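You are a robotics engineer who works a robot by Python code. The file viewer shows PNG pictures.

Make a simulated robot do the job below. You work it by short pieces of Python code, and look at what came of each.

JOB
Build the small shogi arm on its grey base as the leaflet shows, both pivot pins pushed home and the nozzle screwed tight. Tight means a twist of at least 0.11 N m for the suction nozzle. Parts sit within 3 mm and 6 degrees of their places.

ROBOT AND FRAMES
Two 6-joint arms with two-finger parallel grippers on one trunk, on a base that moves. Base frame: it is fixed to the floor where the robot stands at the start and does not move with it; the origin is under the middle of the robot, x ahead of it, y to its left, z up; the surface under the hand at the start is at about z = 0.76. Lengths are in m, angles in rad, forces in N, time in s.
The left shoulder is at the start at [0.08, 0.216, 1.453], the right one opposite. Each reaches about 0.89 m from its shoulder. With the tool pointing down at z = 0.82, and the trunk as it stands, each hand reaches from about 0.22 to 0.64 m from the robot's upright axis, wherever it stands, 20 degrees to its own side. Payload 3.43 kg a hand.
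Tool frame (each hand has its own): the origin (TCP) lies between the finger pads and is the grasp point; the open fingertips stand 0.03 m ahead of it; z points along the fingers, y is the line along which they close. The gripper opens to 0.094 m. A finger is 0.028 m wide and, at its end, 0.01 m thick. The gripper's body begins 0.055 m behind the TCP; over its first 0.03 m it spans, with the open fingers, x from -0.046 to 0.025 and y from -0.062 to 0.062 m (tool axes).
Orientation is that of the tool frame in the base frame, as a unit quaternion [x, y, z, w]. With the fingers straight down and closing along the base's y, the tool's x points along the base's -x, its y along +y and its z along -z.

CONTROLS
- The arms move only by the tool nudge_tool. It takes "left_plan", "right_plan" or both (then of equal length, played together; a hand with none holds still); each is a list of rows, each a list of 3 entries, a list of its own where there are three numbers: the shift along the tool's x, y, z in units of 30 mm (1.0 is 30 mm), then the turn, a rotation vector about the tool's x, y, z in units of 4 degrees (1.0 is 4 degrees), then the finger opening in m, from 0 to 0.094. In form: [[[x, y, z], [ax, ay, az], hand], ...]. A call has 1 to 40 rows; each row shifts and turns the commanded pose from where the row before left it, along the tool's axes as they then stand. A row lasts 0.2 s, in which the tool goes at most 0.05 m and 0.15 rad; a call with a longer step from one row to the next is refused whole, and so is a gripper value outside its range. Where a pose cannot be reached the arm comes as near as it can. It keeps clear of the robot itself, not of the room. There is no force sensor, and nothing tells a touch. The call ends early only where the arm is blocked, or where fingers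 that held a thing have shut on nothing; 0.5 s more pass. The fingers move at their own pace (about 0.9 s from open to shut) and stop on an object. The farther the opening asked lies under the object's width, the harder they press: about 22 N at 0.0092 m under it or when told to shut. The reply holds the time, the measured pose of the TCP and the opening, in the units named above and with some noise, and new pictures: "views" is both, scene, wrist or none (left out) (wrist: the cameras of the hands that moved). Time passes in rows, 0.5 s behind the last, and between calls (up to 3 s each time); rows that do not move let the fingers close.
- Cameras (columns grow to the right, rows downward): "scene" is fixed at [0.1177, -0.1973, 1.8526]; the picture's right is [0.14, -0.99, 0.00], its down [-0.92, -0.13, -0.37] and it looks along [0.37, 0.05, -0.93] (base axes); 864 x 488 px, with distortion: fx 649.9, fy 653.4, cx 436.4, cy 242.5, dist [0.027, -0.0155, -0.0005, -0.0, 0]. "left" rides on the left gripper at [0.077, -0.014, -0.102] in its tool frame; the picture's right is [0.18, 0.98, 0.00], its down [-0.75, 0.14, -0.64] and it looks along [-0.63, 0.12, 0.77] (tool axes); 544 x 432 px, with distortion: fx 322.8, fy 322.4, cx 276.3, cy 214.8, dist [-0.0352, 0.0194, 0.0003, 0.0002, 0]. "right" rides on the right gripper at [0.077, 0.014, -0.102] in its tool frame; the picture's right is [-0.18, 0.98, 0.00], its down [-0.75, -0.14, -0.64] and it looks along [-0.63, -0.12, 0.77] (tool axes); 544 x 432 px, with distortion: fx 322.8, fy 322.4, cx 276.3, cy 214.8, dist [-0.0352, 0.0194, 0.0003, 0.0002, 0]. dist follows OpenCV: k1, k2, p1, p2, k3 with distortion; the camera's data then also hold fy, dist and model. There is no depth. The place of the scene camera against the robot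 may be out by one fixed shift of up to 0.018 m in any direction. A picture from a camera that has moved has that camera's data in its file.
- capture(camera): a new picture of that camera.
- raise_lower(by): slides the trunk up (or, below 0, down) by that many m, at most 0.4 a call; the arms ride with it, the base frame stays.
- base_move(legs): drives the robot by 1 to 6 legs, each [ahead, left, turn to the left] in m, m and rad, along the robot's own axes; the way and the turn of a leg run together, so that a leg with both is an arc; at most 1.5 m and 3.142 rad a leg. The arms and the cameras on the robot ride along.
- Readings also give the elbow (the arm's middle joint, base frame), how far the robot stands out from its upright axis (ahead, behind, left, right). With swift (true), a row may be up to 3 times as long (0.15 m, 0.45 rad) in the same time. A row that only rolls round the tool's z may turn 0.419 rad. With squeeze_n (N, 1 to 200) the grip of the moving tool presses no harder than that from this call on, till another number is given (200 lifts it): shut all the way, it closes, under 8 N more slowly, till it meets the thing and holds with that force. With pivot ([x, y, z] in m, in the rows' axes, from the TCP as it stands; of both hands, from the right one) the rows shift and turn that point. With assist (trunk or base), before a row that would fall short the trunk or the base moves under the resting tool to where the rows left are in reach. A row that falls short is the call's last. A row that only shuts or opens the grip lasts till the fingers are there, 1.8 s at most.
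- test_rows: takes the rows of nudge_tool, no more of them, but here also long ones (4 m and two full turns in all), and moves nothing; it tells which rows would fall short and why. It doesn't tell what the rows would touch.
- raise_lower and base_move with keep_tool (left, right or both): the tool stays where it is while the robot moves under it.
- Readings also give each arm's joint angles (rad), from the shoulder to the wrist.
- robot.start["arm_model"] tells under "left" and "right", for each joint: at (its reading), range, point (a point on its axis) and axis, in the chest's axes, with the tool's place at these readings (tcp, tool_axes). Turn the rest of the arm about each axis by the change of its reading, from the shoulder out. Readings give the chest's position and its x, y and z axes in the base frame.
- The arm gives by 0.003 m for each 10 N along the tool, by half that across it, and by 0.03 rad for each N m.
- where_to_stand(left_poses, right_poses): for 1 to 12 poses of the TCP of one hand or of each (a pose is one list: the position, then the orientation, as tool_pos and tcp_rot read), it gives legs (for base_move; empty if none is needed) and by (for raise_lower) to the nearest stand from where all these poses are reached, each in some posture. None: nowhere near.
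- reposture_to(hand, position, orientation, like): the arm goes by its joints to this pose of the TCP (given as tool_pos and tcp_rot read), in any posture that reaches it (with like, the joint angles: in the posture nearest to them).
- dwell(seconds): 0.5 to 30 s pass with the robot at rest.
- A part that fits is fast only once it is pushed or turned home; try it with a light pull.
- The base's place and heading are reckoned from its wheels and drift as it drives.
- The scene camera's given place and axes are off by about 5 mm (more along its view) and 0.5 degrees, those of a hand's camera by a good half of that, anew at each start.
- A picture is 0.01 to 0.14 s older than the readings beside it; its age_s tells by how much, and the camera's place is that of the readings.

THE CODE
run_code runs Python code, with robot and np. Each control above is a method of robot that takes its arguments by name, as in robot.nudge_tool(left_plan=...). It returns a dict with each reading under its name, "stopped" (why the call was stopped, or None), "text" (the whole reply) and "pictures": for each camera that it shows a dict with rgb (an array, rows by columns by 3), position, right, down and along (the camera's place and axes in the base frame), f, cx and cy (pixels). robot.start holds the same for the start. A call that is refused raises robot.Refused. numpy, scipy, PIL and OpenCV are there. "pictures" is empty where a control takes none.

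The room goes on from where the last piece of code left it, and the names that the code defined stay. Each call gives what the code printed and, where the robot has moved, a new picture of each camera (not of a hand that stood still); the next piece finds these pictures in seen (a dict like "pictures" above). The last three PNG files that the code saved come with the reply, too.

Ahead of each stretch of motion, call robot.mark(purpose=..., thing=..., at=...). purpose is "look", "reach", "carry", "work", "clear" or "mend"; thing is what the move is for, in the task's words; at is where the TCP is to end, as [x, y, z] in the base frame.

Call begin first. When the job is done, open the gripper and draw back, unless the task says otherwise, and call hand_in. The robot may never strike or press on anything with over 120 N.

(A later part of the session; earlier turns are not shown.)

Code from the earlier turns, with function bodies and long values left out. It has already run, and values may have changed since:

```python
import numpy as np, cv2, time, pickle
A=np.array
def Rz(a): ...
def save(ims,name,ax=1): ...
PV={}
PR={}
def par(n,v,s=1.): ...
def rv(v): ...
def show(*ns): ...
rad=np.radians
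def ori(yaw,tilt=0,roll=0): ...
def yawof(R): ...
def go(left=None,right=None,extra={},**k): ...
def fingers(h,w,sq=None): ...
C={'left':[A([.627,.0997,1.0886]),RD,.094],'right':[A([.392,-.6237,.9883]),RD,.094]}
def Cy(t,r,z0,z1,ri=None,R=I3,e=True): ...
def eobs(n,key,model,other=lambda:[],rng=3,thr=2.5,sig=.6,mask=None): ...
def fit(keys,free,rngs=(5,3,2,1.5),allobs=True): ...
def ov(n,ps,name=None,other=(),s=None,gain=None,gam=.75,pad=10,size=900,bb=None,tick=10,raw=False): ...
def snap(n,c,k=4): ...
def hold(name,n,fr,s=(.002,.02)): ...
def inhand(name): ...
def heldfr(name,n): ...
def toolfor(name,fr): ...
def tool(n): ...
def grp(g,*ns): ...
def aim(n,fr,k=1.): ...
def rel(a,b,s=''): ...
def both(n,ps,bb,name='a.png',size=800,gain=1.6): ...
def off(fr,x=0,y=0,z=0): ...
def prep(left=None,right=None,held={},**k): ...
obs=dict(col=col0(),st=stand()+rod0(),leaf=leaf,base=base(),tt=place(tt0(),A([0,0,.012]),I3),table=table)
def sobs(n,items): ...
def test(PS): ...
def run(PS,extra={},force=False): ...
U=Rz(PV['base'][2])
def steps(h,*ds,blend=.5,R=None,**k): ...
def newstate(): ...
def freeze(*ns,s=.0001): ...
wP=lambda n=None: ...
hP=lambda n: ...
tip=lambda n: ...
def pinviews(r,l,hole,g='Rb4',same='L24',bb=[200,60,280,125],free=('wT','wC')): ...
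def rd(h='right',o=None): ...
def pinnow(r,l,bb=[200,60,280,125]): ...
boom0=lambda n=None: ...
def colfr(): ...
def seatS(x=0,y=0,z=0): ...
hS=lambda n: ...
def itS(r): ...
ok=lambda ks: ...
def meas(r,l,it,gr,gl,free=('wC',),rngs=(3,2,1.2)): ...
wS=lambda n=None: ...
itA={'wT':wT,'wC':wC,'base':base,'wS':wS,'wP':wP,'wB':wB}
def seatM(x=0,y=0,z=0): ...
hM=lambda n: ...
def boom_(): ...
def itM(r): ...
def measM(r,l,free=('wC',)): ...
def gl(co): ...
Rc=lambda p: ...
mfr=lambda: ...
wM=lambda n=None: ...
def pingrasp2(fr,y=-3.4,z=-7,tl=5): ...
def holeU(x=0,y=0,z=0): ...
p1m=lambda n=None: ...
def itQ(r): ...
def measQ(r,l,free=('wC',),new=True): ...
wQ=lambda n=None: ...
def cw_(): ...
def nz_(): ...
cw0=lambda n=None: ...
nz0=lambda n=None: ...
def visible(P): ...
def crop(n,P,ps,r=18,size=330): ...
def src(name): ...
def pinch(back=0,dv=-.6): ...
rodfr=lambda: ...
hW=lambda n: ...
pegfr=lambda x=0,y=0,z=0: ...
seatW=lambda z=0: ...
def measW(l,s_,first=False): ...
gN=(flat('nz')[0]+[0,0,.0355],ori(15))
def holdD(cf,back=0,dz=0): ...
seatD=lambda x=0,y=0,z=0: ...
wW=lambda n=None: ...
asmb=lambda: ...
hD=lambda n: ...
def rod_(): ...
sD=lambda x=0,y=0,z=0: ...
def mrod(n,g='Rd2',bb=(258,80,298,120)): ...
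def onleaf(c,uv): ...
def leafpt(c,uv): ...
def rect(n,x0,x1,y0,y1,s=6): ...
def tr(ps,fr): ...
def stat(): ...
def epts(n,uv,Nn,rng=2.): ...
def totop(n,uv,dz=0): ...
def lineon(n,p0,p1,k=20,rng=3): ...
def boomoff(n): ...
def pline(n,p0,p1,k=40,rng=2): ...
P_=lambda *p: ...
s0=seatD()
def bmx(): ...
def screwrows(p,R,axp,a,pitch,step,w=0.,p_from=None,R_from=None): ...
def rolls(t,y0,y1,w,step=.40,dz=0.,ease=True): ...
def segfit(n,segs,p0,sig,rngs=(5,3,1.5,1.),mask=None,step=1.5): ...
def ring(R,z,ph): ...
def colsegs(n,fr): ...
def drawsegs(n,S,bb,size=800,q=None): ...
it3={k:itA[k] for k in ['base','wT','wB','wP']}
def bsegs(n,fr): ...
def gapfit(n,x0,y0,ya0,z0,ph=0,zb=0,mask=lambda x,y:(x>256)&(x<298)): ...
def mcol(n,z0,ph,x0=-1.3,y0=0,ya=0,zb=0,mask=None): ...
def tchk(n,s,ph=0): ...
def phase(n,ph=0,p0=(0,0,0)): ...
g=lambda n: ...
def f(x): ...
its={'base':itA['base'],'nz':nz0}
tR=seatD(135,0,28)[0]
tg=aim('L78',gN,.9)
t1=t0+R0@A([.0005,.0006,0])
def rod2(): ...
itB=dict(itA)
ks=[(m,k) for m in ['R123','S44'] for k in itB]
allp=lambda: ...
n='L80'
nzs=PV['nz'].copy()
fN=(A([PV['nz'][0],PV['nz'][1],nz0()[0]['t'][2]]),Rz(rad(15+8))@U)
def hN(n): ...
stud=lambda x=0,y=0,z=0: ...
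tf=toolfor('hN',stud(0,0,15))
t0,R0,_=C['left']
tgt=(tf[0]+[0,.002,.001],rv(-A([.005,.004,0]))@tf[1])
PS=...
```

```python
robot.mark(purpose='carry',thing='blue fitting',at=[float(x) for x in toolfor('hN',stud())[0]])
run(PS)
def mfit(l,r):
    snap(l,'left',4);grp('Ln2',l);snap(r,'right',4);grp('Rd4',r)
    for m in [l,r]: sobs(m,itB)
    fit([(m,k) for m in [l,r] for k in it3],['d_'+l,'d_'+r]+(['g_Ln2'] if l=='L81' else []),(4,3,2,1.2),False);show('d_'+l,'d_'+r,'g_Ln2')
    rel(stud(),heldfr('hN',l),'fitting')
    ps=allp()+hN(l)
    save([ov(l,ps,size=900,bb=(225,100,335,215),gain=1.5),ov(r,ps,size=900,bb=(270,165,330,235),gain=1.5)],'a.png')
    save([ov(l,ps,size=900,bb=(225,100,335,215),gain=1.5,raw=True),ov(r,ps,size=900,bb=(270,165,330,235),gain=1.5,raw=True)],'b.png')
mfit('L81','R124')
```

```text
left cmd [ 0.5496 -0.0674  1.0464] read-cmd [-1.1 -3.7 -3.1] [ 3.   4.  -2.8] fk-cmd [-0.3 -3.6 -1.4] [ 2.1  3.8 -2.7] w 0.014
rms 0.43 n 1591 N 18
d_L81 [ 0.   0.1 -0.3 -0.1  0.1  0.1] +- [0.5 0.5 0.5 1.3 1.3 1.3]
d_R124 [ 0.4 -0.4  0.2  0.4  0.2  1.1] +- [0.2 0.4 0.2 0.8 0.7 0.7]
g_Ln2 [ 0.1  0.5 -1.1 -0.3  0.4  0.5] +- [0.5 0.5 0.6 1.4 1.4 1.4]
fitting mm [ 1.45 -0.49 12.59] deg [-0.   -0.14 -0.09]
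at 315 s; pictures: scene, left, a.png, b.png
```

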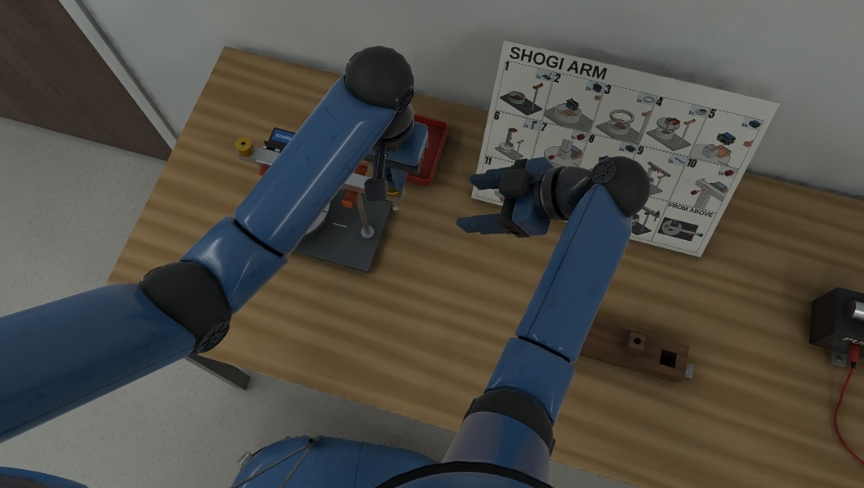

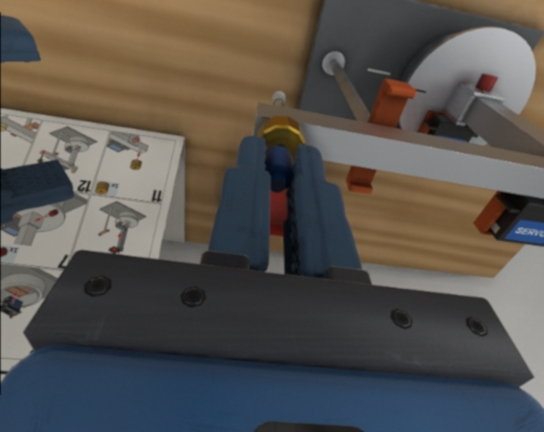

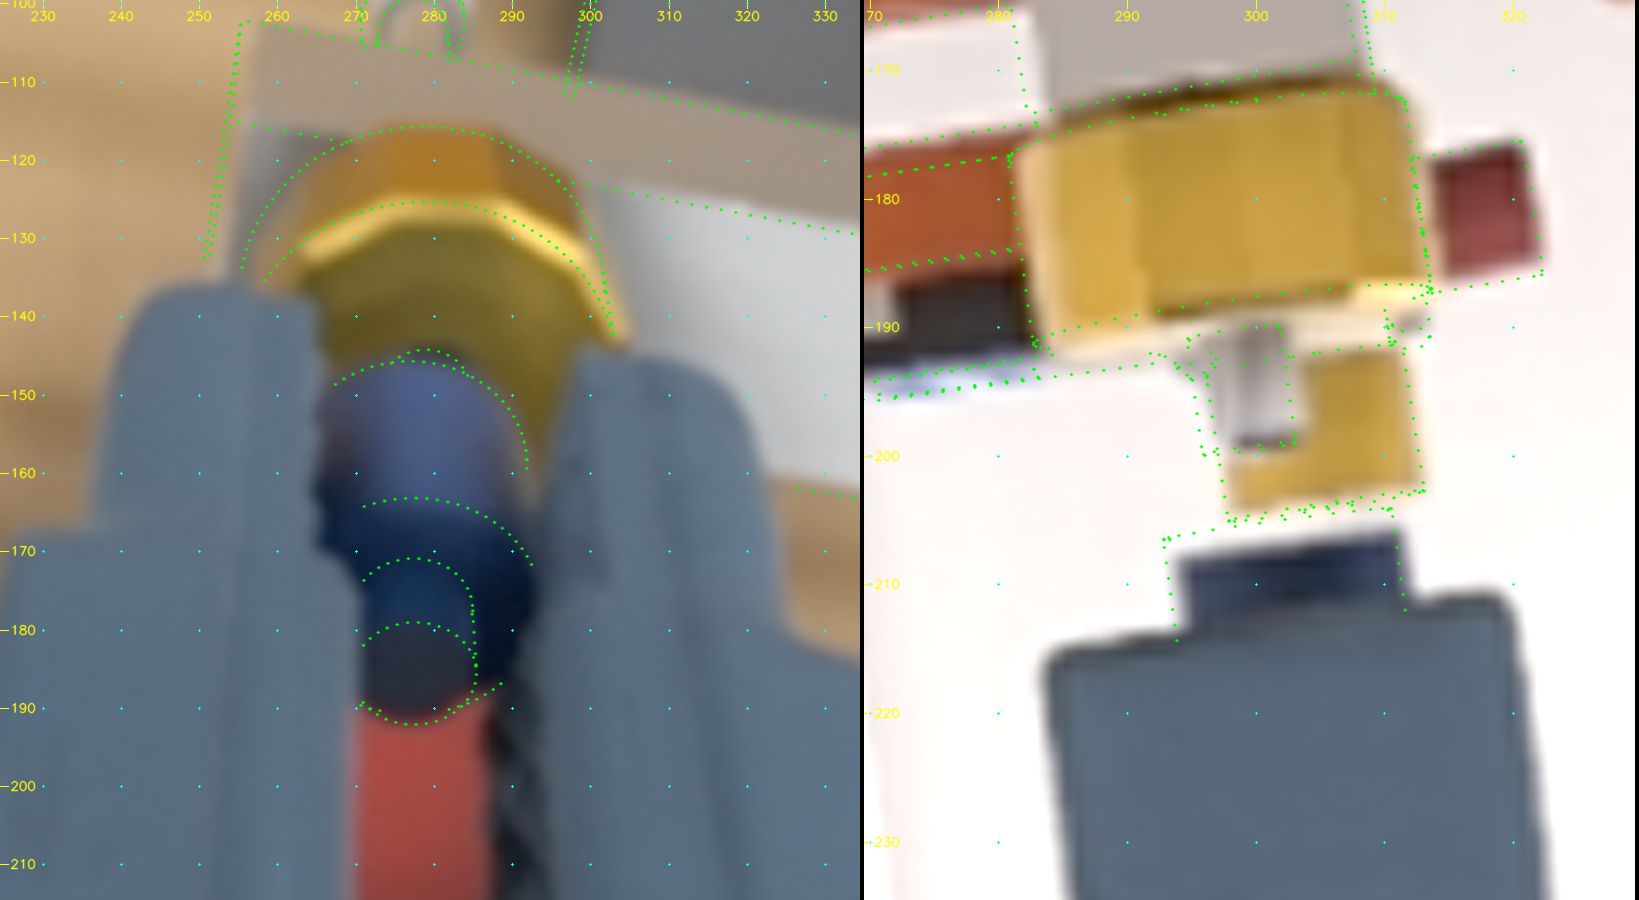

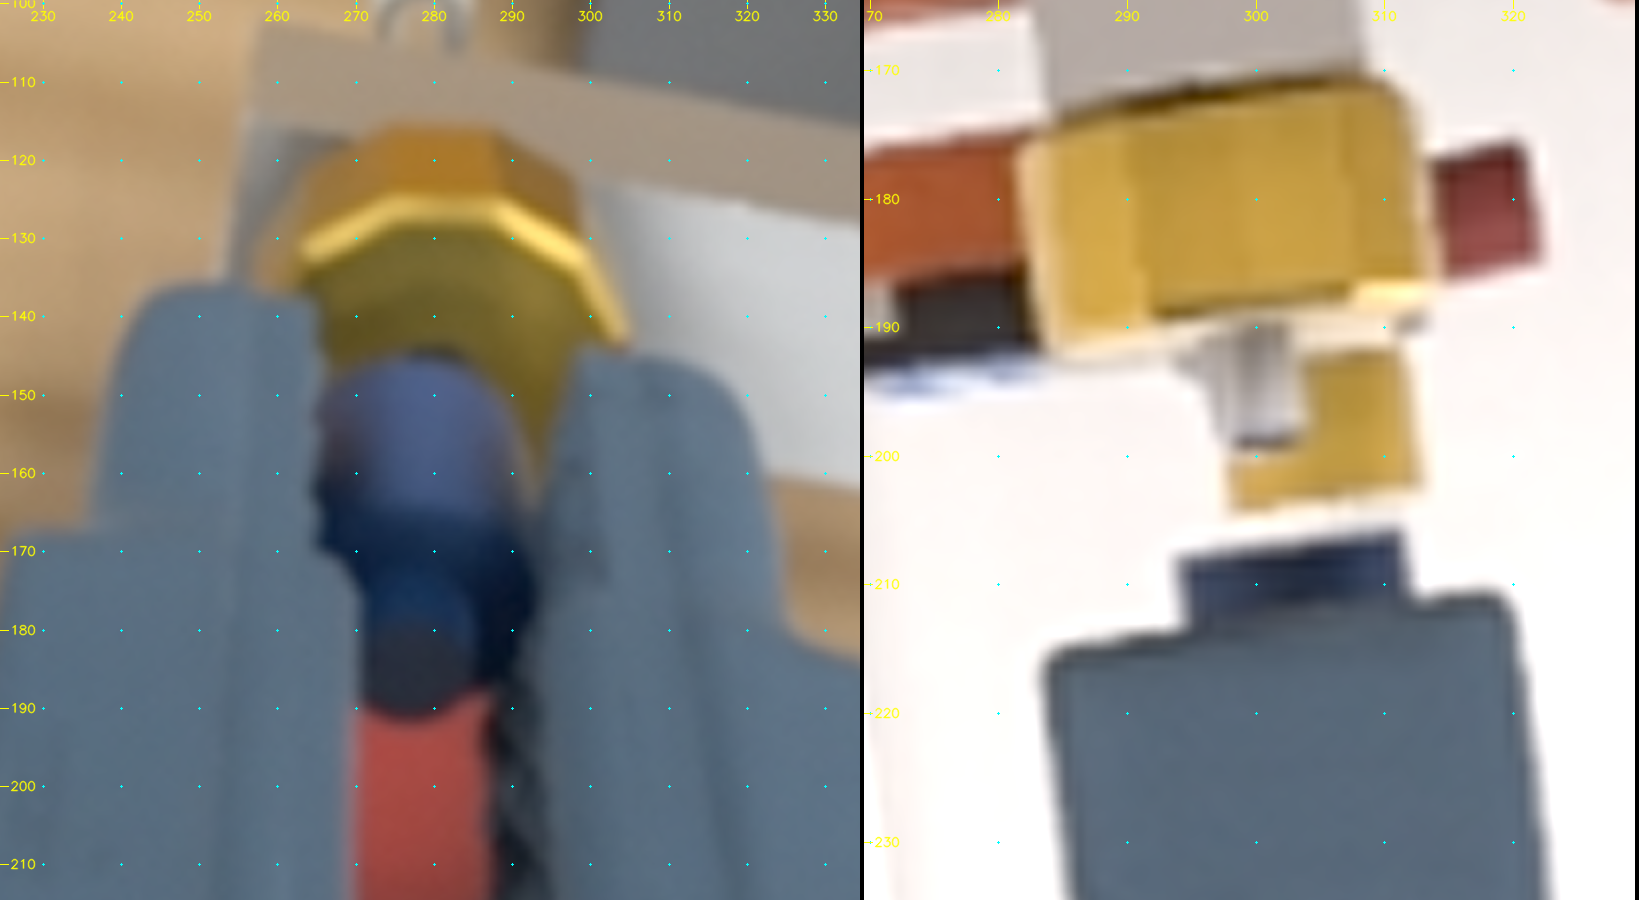

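```python
s1=seatD(0,-.7,0)
par('cx',np.zeros(3),[.003,.003,.002])
def cfr(): return (s1[0]+s1[1]@PV['cx'],s1[1])
def col2(): return tr([Cy([0,0,0],.0127,.001,.013),Cy([0,0,0],.0118,.013,.014,e=False),Cy([0,0,0],.003,.014,.0215,e=False)],cfr())
def mfit2(l,r,fh=False):
    for m in [l,r]:
        eobs(m,'c2',col2,lambda:hN(l));eobs(m,'hN',lambda:hN(l),col2)
    fit([(m,k) for m in [l,r] for k in ['c2','hN']],['cx','hN'],(3,2,1.2),False);show('cx','hN')
    rel(off(cfr(),0,0,14),heldfr('hN',l),'fitting vs stud')
    ps=col2()+hN(l)
    save([ov(l,ps,size=900,bb=(225,100,335,215),gain=1.5),ov(r,ps,size=900,bb=(270,165,330,235),gain=1.1)],'a.png')
mfit2('L81','R124')
```

```text
rms 0.43 n 180 N 9
cx [-0.9  0.1 -0.1] +- [0.1 0.1 0.1]
hN [ 0.1 -0.3  0.2 -8.7  5.8 -0. ] +- [ 0.1  0.1  0.3  6.5  6.6 10. ]
fitting vs stud mm [ 2.36 -0.94 12.91] deg [-0.5   0.18 -0.09]
at 315 s; pictures: a.png
```

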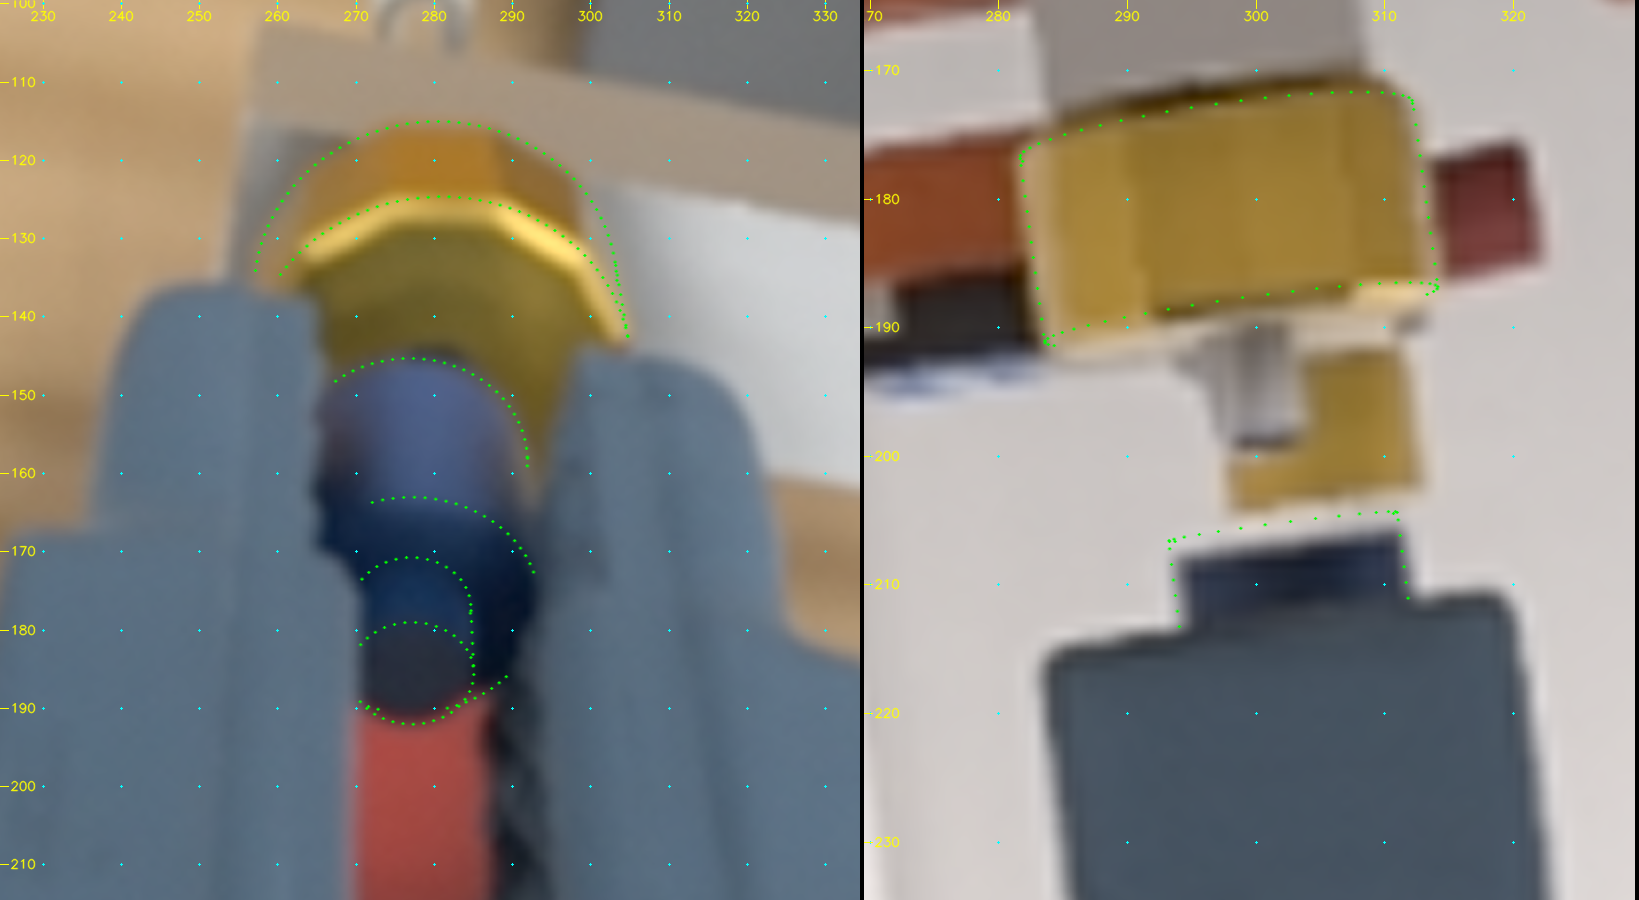

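```python
steps('left',(-2.1,.9,-4.3,3))
def mf(l,r):
    snap(l,'left',4);grp('Ln2',l);snap(r,'right',4);grp('Rd4',r)
    for m in [l,r]: sobs(m,itB)
    fit([(m,k) for m in [l,r] for k in it3],['d_'+l,'d_'+r],(4,3,2,1.2),False);mfit2(l,r)
PV['hN'][2]+=.001;PV['hN'][3:]=0;PR['hN']=(PV['hN'].copy(),A([.0002]*3+[.002]*3))
mf('L82','R125');stat()
```

```text
left cmd [ 0.5507 -0.0654  1.0421] read-cmd [-0.  -3.3 -2.9] [ 3.   4.  -2.8] fk-cmd [ 0.6 -3.7 -1.4] [ 1.4  2.8 -2.7] w 0.014
rms 0.43 n 1573 N 12
rms 0.42 n 175 N 9
cx [-0.9  0.1 -0.1] +- [0.1 0.1 0.1]
hN [ 0.1 -0.6  1.1  0.2  0.4  0. ] +- [0.1 0.1 0.1 1.9 1.9 2. ]
fitting vs stud mm [0.45 0.33 9.18] deg [ 0.05 -0.15 -0.08]
chest [0.0006, -0.0001, 1.473] [1.0, 0.0, -0.0002] L [0.5507, -0.0687, 1.0392] R [0.533, -0.2046, 1.0132]
at 316 s; pictures: scene, left, a.png
```

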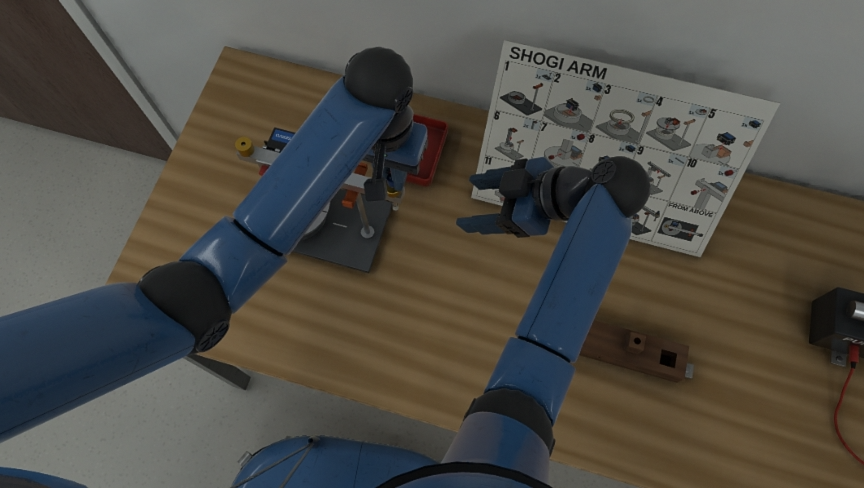

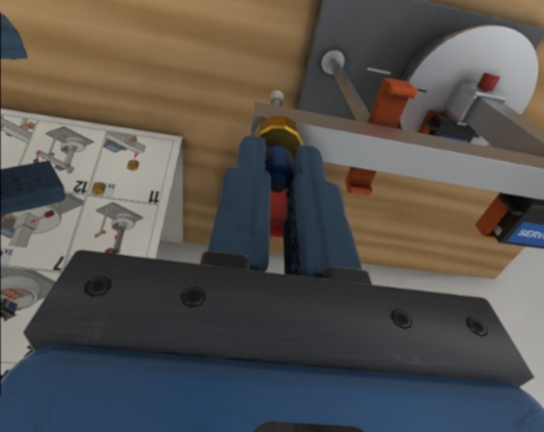

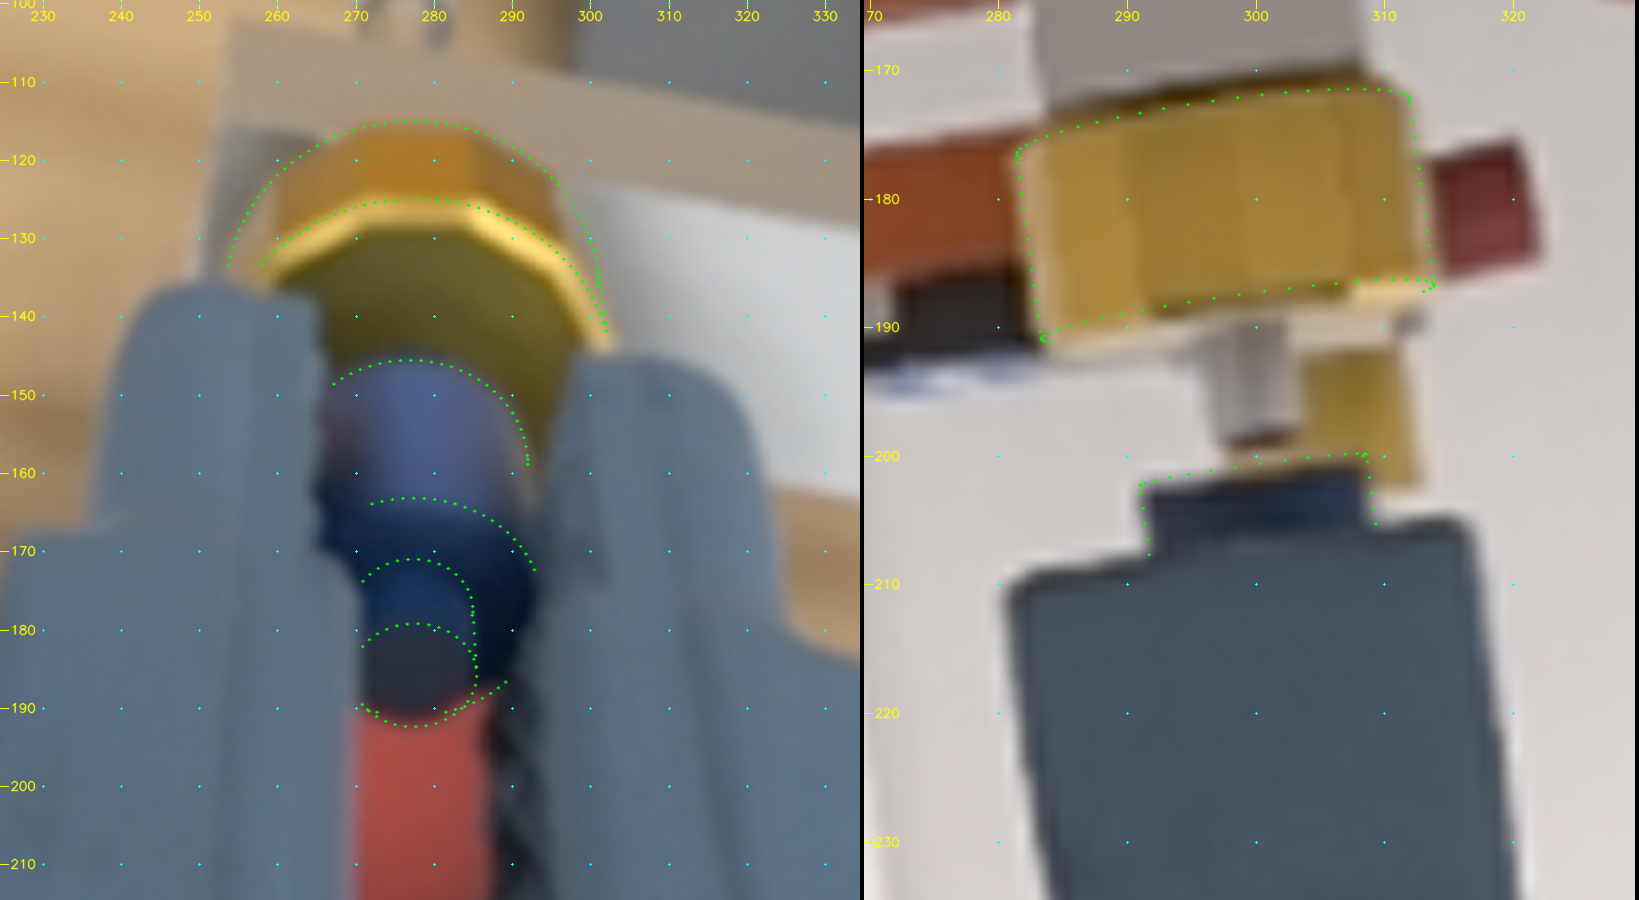

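```python
steps('left',(-.35,-.3,-1.5,2),(0,0,-4,2))
mf('L83','R126');stat()
```

```text
left cmd [ 0.5505 -0.065   1.0366] read-cmd [ 0.8 -3.6 -3. ] [ 3.1  6.  -2.8] fk-cmd [ 0.1 -4.3 -2.6] [ 2.5  4.7 -2.8] w 0.014
rms 0.43 n 1634 N 12
rms 0.4 n 172 N 9
cx [-0.2  0.3 -0.1] +- [0.1 0.1 0.1]
hN [ 0.2 -0.6  0.9  0.2  0.6  0. ] +- [0.1 0.1 0.1 1.9 1.9 2. ]
fitting vs stud mm [ 0.2  -0.1   3.46] deg [-0.02 -0.13 -0.14]
chest [0.0008, -0.0002, 1.473] [1.0, 0.0, -0.0004] L [0.5513, -0.0686, 1.0336] R [0.5331, -0.2047, 1.0131]
at 317 s; pictures: scene, left, a.png
```

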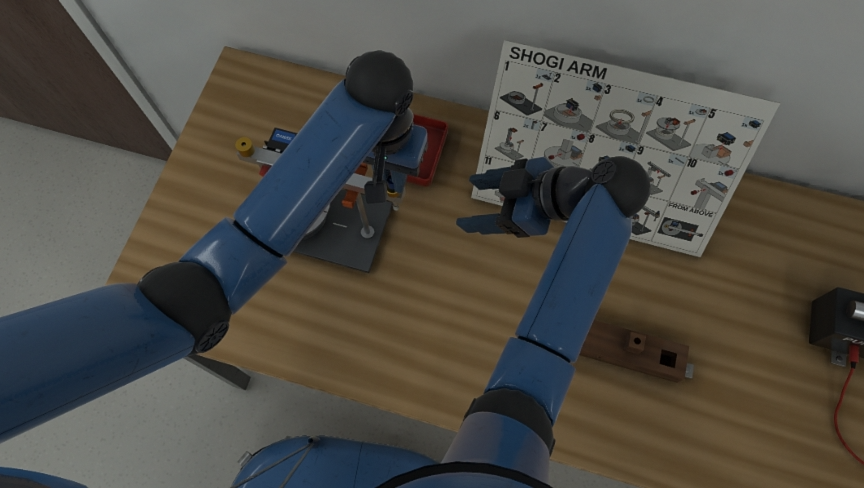

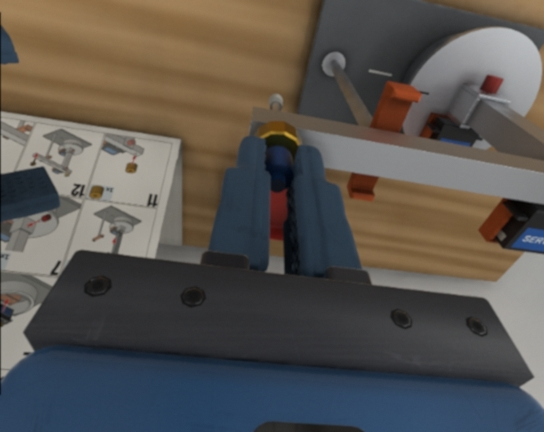

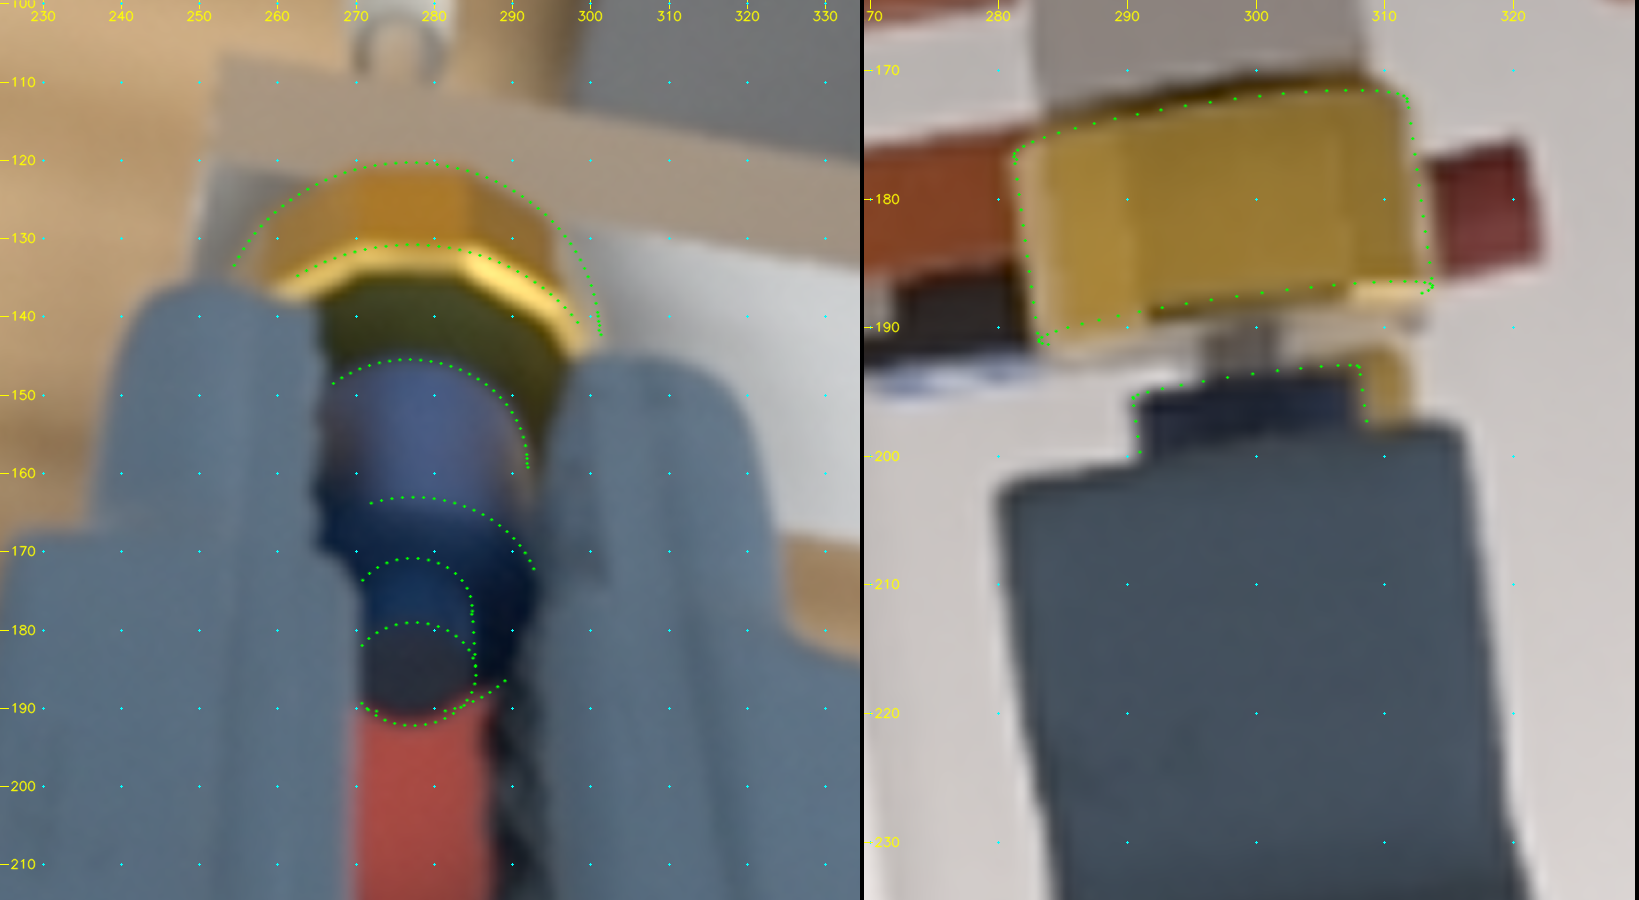

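```python
robot.mark(purpose='work',thing='blue fitting',at=[float(x) for x in C['left'][0]+U@A([.6,1.7,-4])*1e-3])
steps('left',(.6,1.8,-2.5,2),(0,0,-6,2))
PV['cx']+=[.0006,.0015,-.0015];PR['cx']=(PV['cx'].copy(),A([.003,.003,.003]))
mf('L84','R127');stat()
```

```text
left cmd [ 0.5522 -0.0659  1.0281] read-cmd [-0.6 -5.6  1.3] [ 4.7 -0.1 -2.8] fk-cmd [-0.8 -3.1  1.7] [ 1.8 -0.7 -2.3] w 0.014
rms 0.42 n 1584 N 12
rms 0.42 n 152 N 9
cx [ 1.   2.4 -1. ] +- [0.1 0.1 0.1]
hN [ 0.2 -0.6  1.   0.3  0.7  0. ] +- [0.1 0.1 0.2 1.9 1.9 2. ]
fitting vs stud mm [ 0.02 -0.45  0.25] deg [ 0.23 -0.04 -0.13]
chest [-0.0016, 0.0015, 1.4732] [1.0, 0.0001, 0.0005] L [0.5516, -0.0715, 1.0294] R [0.5328, -0.205, 1.0129]
at 318 s; pictures: scene, left, a.png
```

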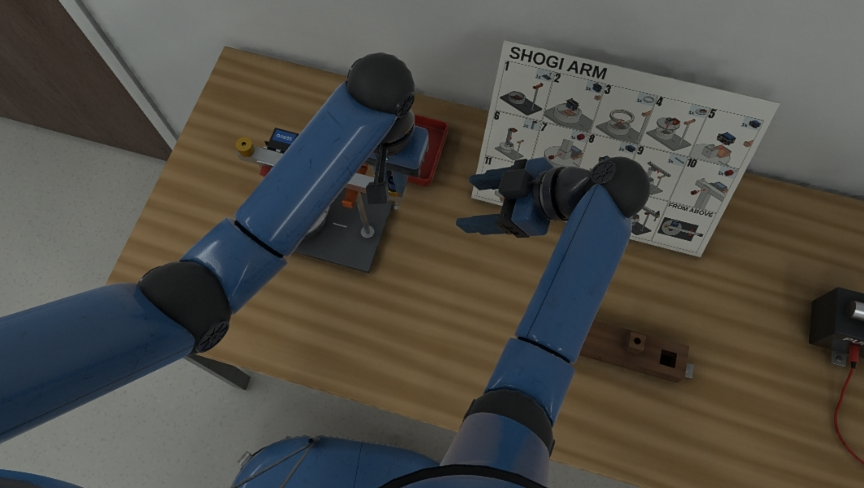

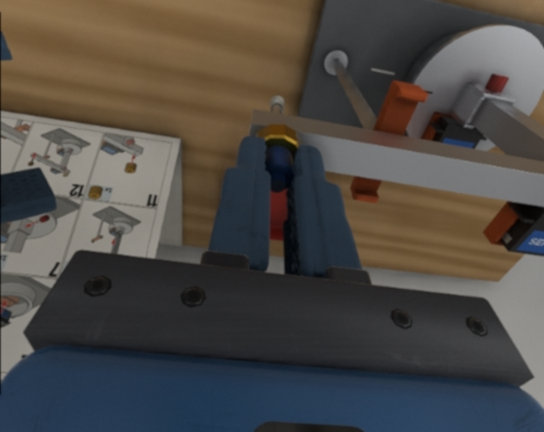

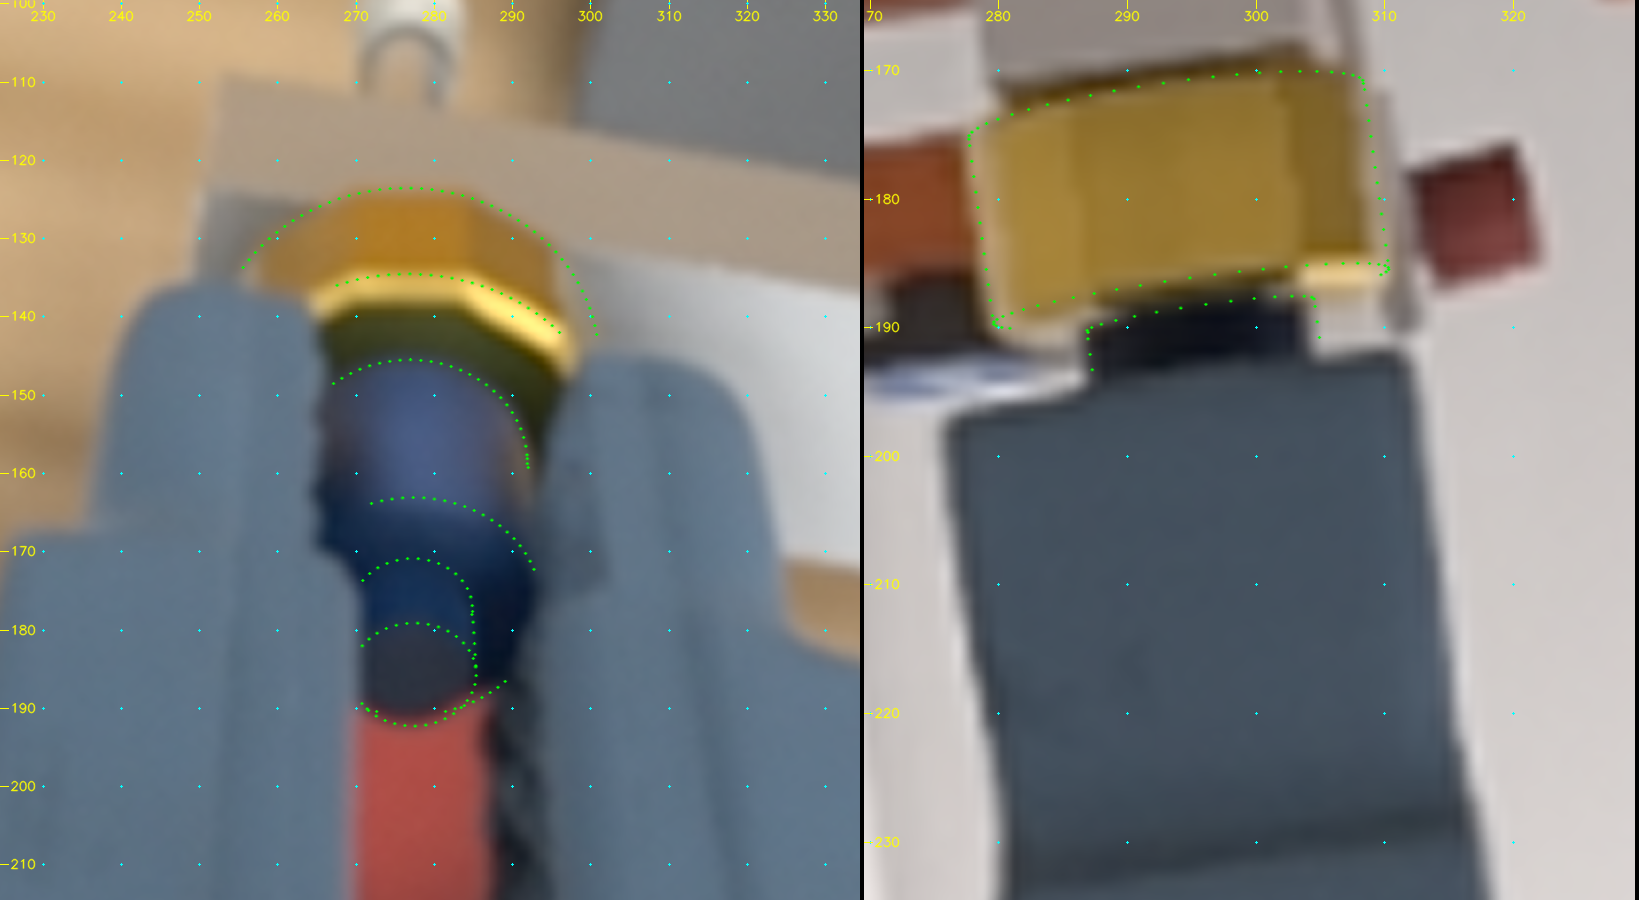

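```python
steps('left',(0,0,8,3))
PV['cx']+=[0,0,.002];PR['cx']=(PV['cx'].copy(),A([.003,.003,.003]))
mf('L85','R128');stat()
```

```text
left cmd [ 0.5522 -0.0659  1.0361] read-cmd [-0.3 -4.9 -4.1] [ 1.1  6.1 -4.8] fk-cmd [-1.  -4.7 -4.4] [-0.6  5.3 -3.5] w 0.014
rms 0.42 n 1585 N 12
rms 0.4 n 141 N 9
cx [0.7 2.9 0.4] +- [0.1 0.1 0.1]
hN [ 0.1 -0.6  1.   0.2  0.6  0. ] +- [0.1 0.1 0.2 1.9 1.9 2. ]
fitting vs stud mm [ 0.05 -0.95  1.69] deg [-0.02 -0.32 -0.17]
chest [0.0, -0.0005, 1.4723] [1.0, 0.0, -0.0004] L [0.5519, -0.0708, 1.032] R [0.5335, -0.2043, 1.013]
at 319 s; pictures: scene, left, a.png
```

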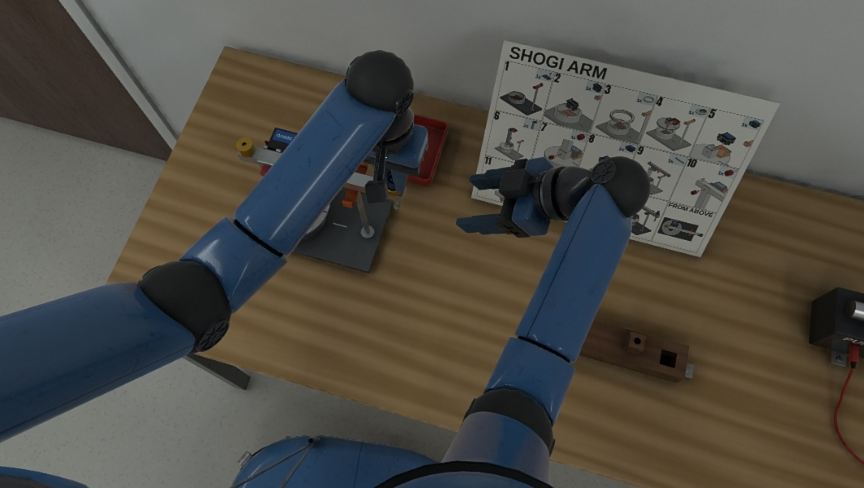

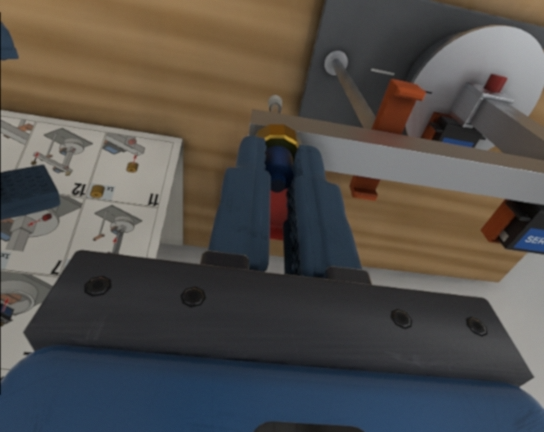

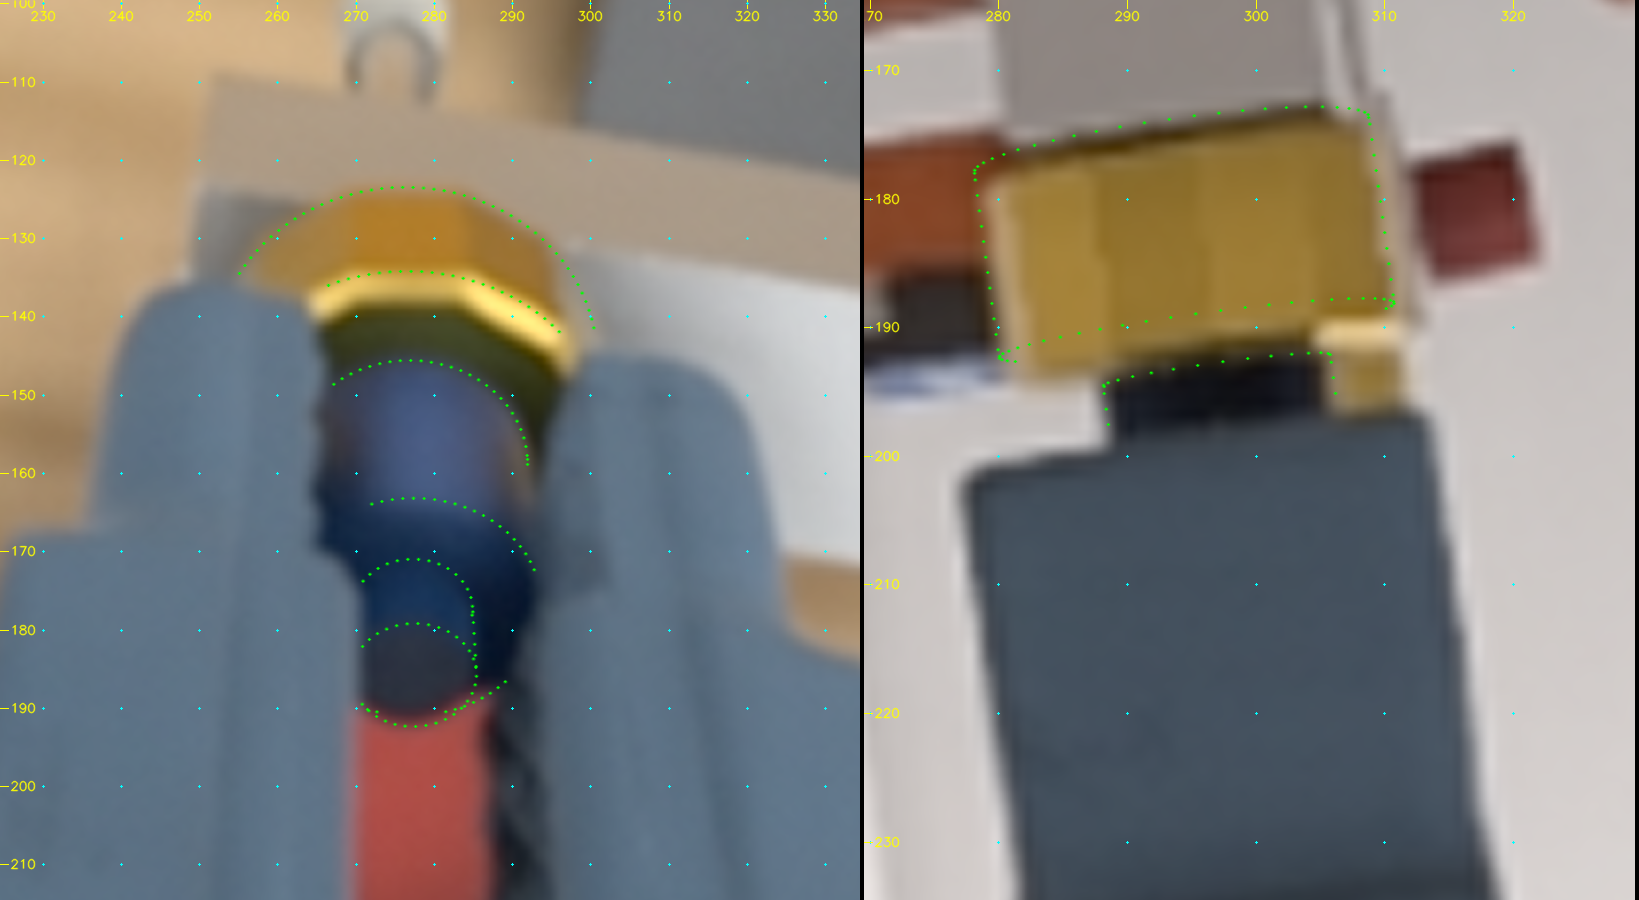

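```python
steps('left',(0,0,-3.4,2))
robot.mark(purpose='clear',thing='blue fitting',at=[float(x) for x in C['left'][0]])
fingers('left',.04);stat()
l,r,s='L86','R129','S45'
newstate()
snap(l,'left',4);grp('Ln2',l);snap(r,'right',4);grp('Rd4',r)
def fit2(): return tr(nz_(),seatD(0,0,14))
itB['wN']=fit2
for k in ['wC','wM']: PR[k]=(PV[k].copy(),A([.0006]*3+[.015]*3))
PV['wM'][5]+=.01
for m in [l,r]: sobs(m,itB)
fit([(m,k) for m in [l,r] for k in ['base','wT','wB']],['d_'+l,'d_'+r],(4,3,2,1.2),False)
show('wP','wQ')
ks=[(m,k) for m in [l,r] for k in itB]
fit(ks,['d_'+l,'d_'+r,'wC','wM'],(4,3,2,1.2),False)
for k in ['wP','wQ']: PR[k]=(PV[k].copy(),A([.0005,.003,.0005,.02,.001,.02]))
fit(ks,['d_'+l,'d_'+r,'wC','wM','wP','wQ'],(2,1.2),False);show('wC','wM','wP','wQ');rel(s0,seatD(),'seat')
both(r,allp(),(240,70,345,225),'a.png',size=1000,gain=1.3)
save([ov(l,allp(),size=1500,bb=(230,0,544,265),gain=1.4)],'b.png')
```

```text
left cmd [ 0.5522 -0.0659  1.0327] read-cmd [ 1.  -4.3 -2.9] [ 1.   4.1 -4.8] fk-cmd [-0.8 -4.9 -2.7] [ 0.8  3.2 -3.2] w 0.014
left cmd [ 0.5522 -0.0659  1.0327] read-cmd [-0.2 -3.4 -4.8] [ 9.1  5.6 -2.8] fk-cmd [-0.1 -3.9 -4.2] [ 9.1  3.9 -1.3] w 0.0398
chest [-0.0004, -0.0006, 1.4724] [1.0, 0.0001, -0.0001] L [0.552, -0.0693, 1.0279] R [0.5333, -0.2043, 1.013]
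rms 0.41 n 1493 N 12
wP [ 0.1 -0.6 -0.3 17.1  0.  11.6] +- [0.]
wQ [ 0.3 -0.7 -0.4 24.2  0.  -2.3] +- [0.]
rms 0.4 n 2895 N 24
rms 0.4 n 2890 N 36
wC [-0.9  0.4  0.1  2.2  4.3  7.6] +- [0.4 0.1 0.2 1.4 2.6 2.7]
wM [-0.4  0.9 -0.2 20.9 -5.  -2.3] +- [0.2 0.2 0.4 2.5 3.1 2.9]
wP [ 0.  -0.7 -0.4 25.9  0.   5.8] +- [ 0.3  0.1  0.3 16.3  1.  15.1]
wQ [ 0.3 -0.8 -0.3 23.2  0.  -4.6] +- [ 0.5  0.3  0.3 19.2  1.  18.4]
seat mm [-2.17 -1.1  -0.34] deg [0. 0. 0.]
at 322 s; pictures: scene, left, a.png, b.png
```

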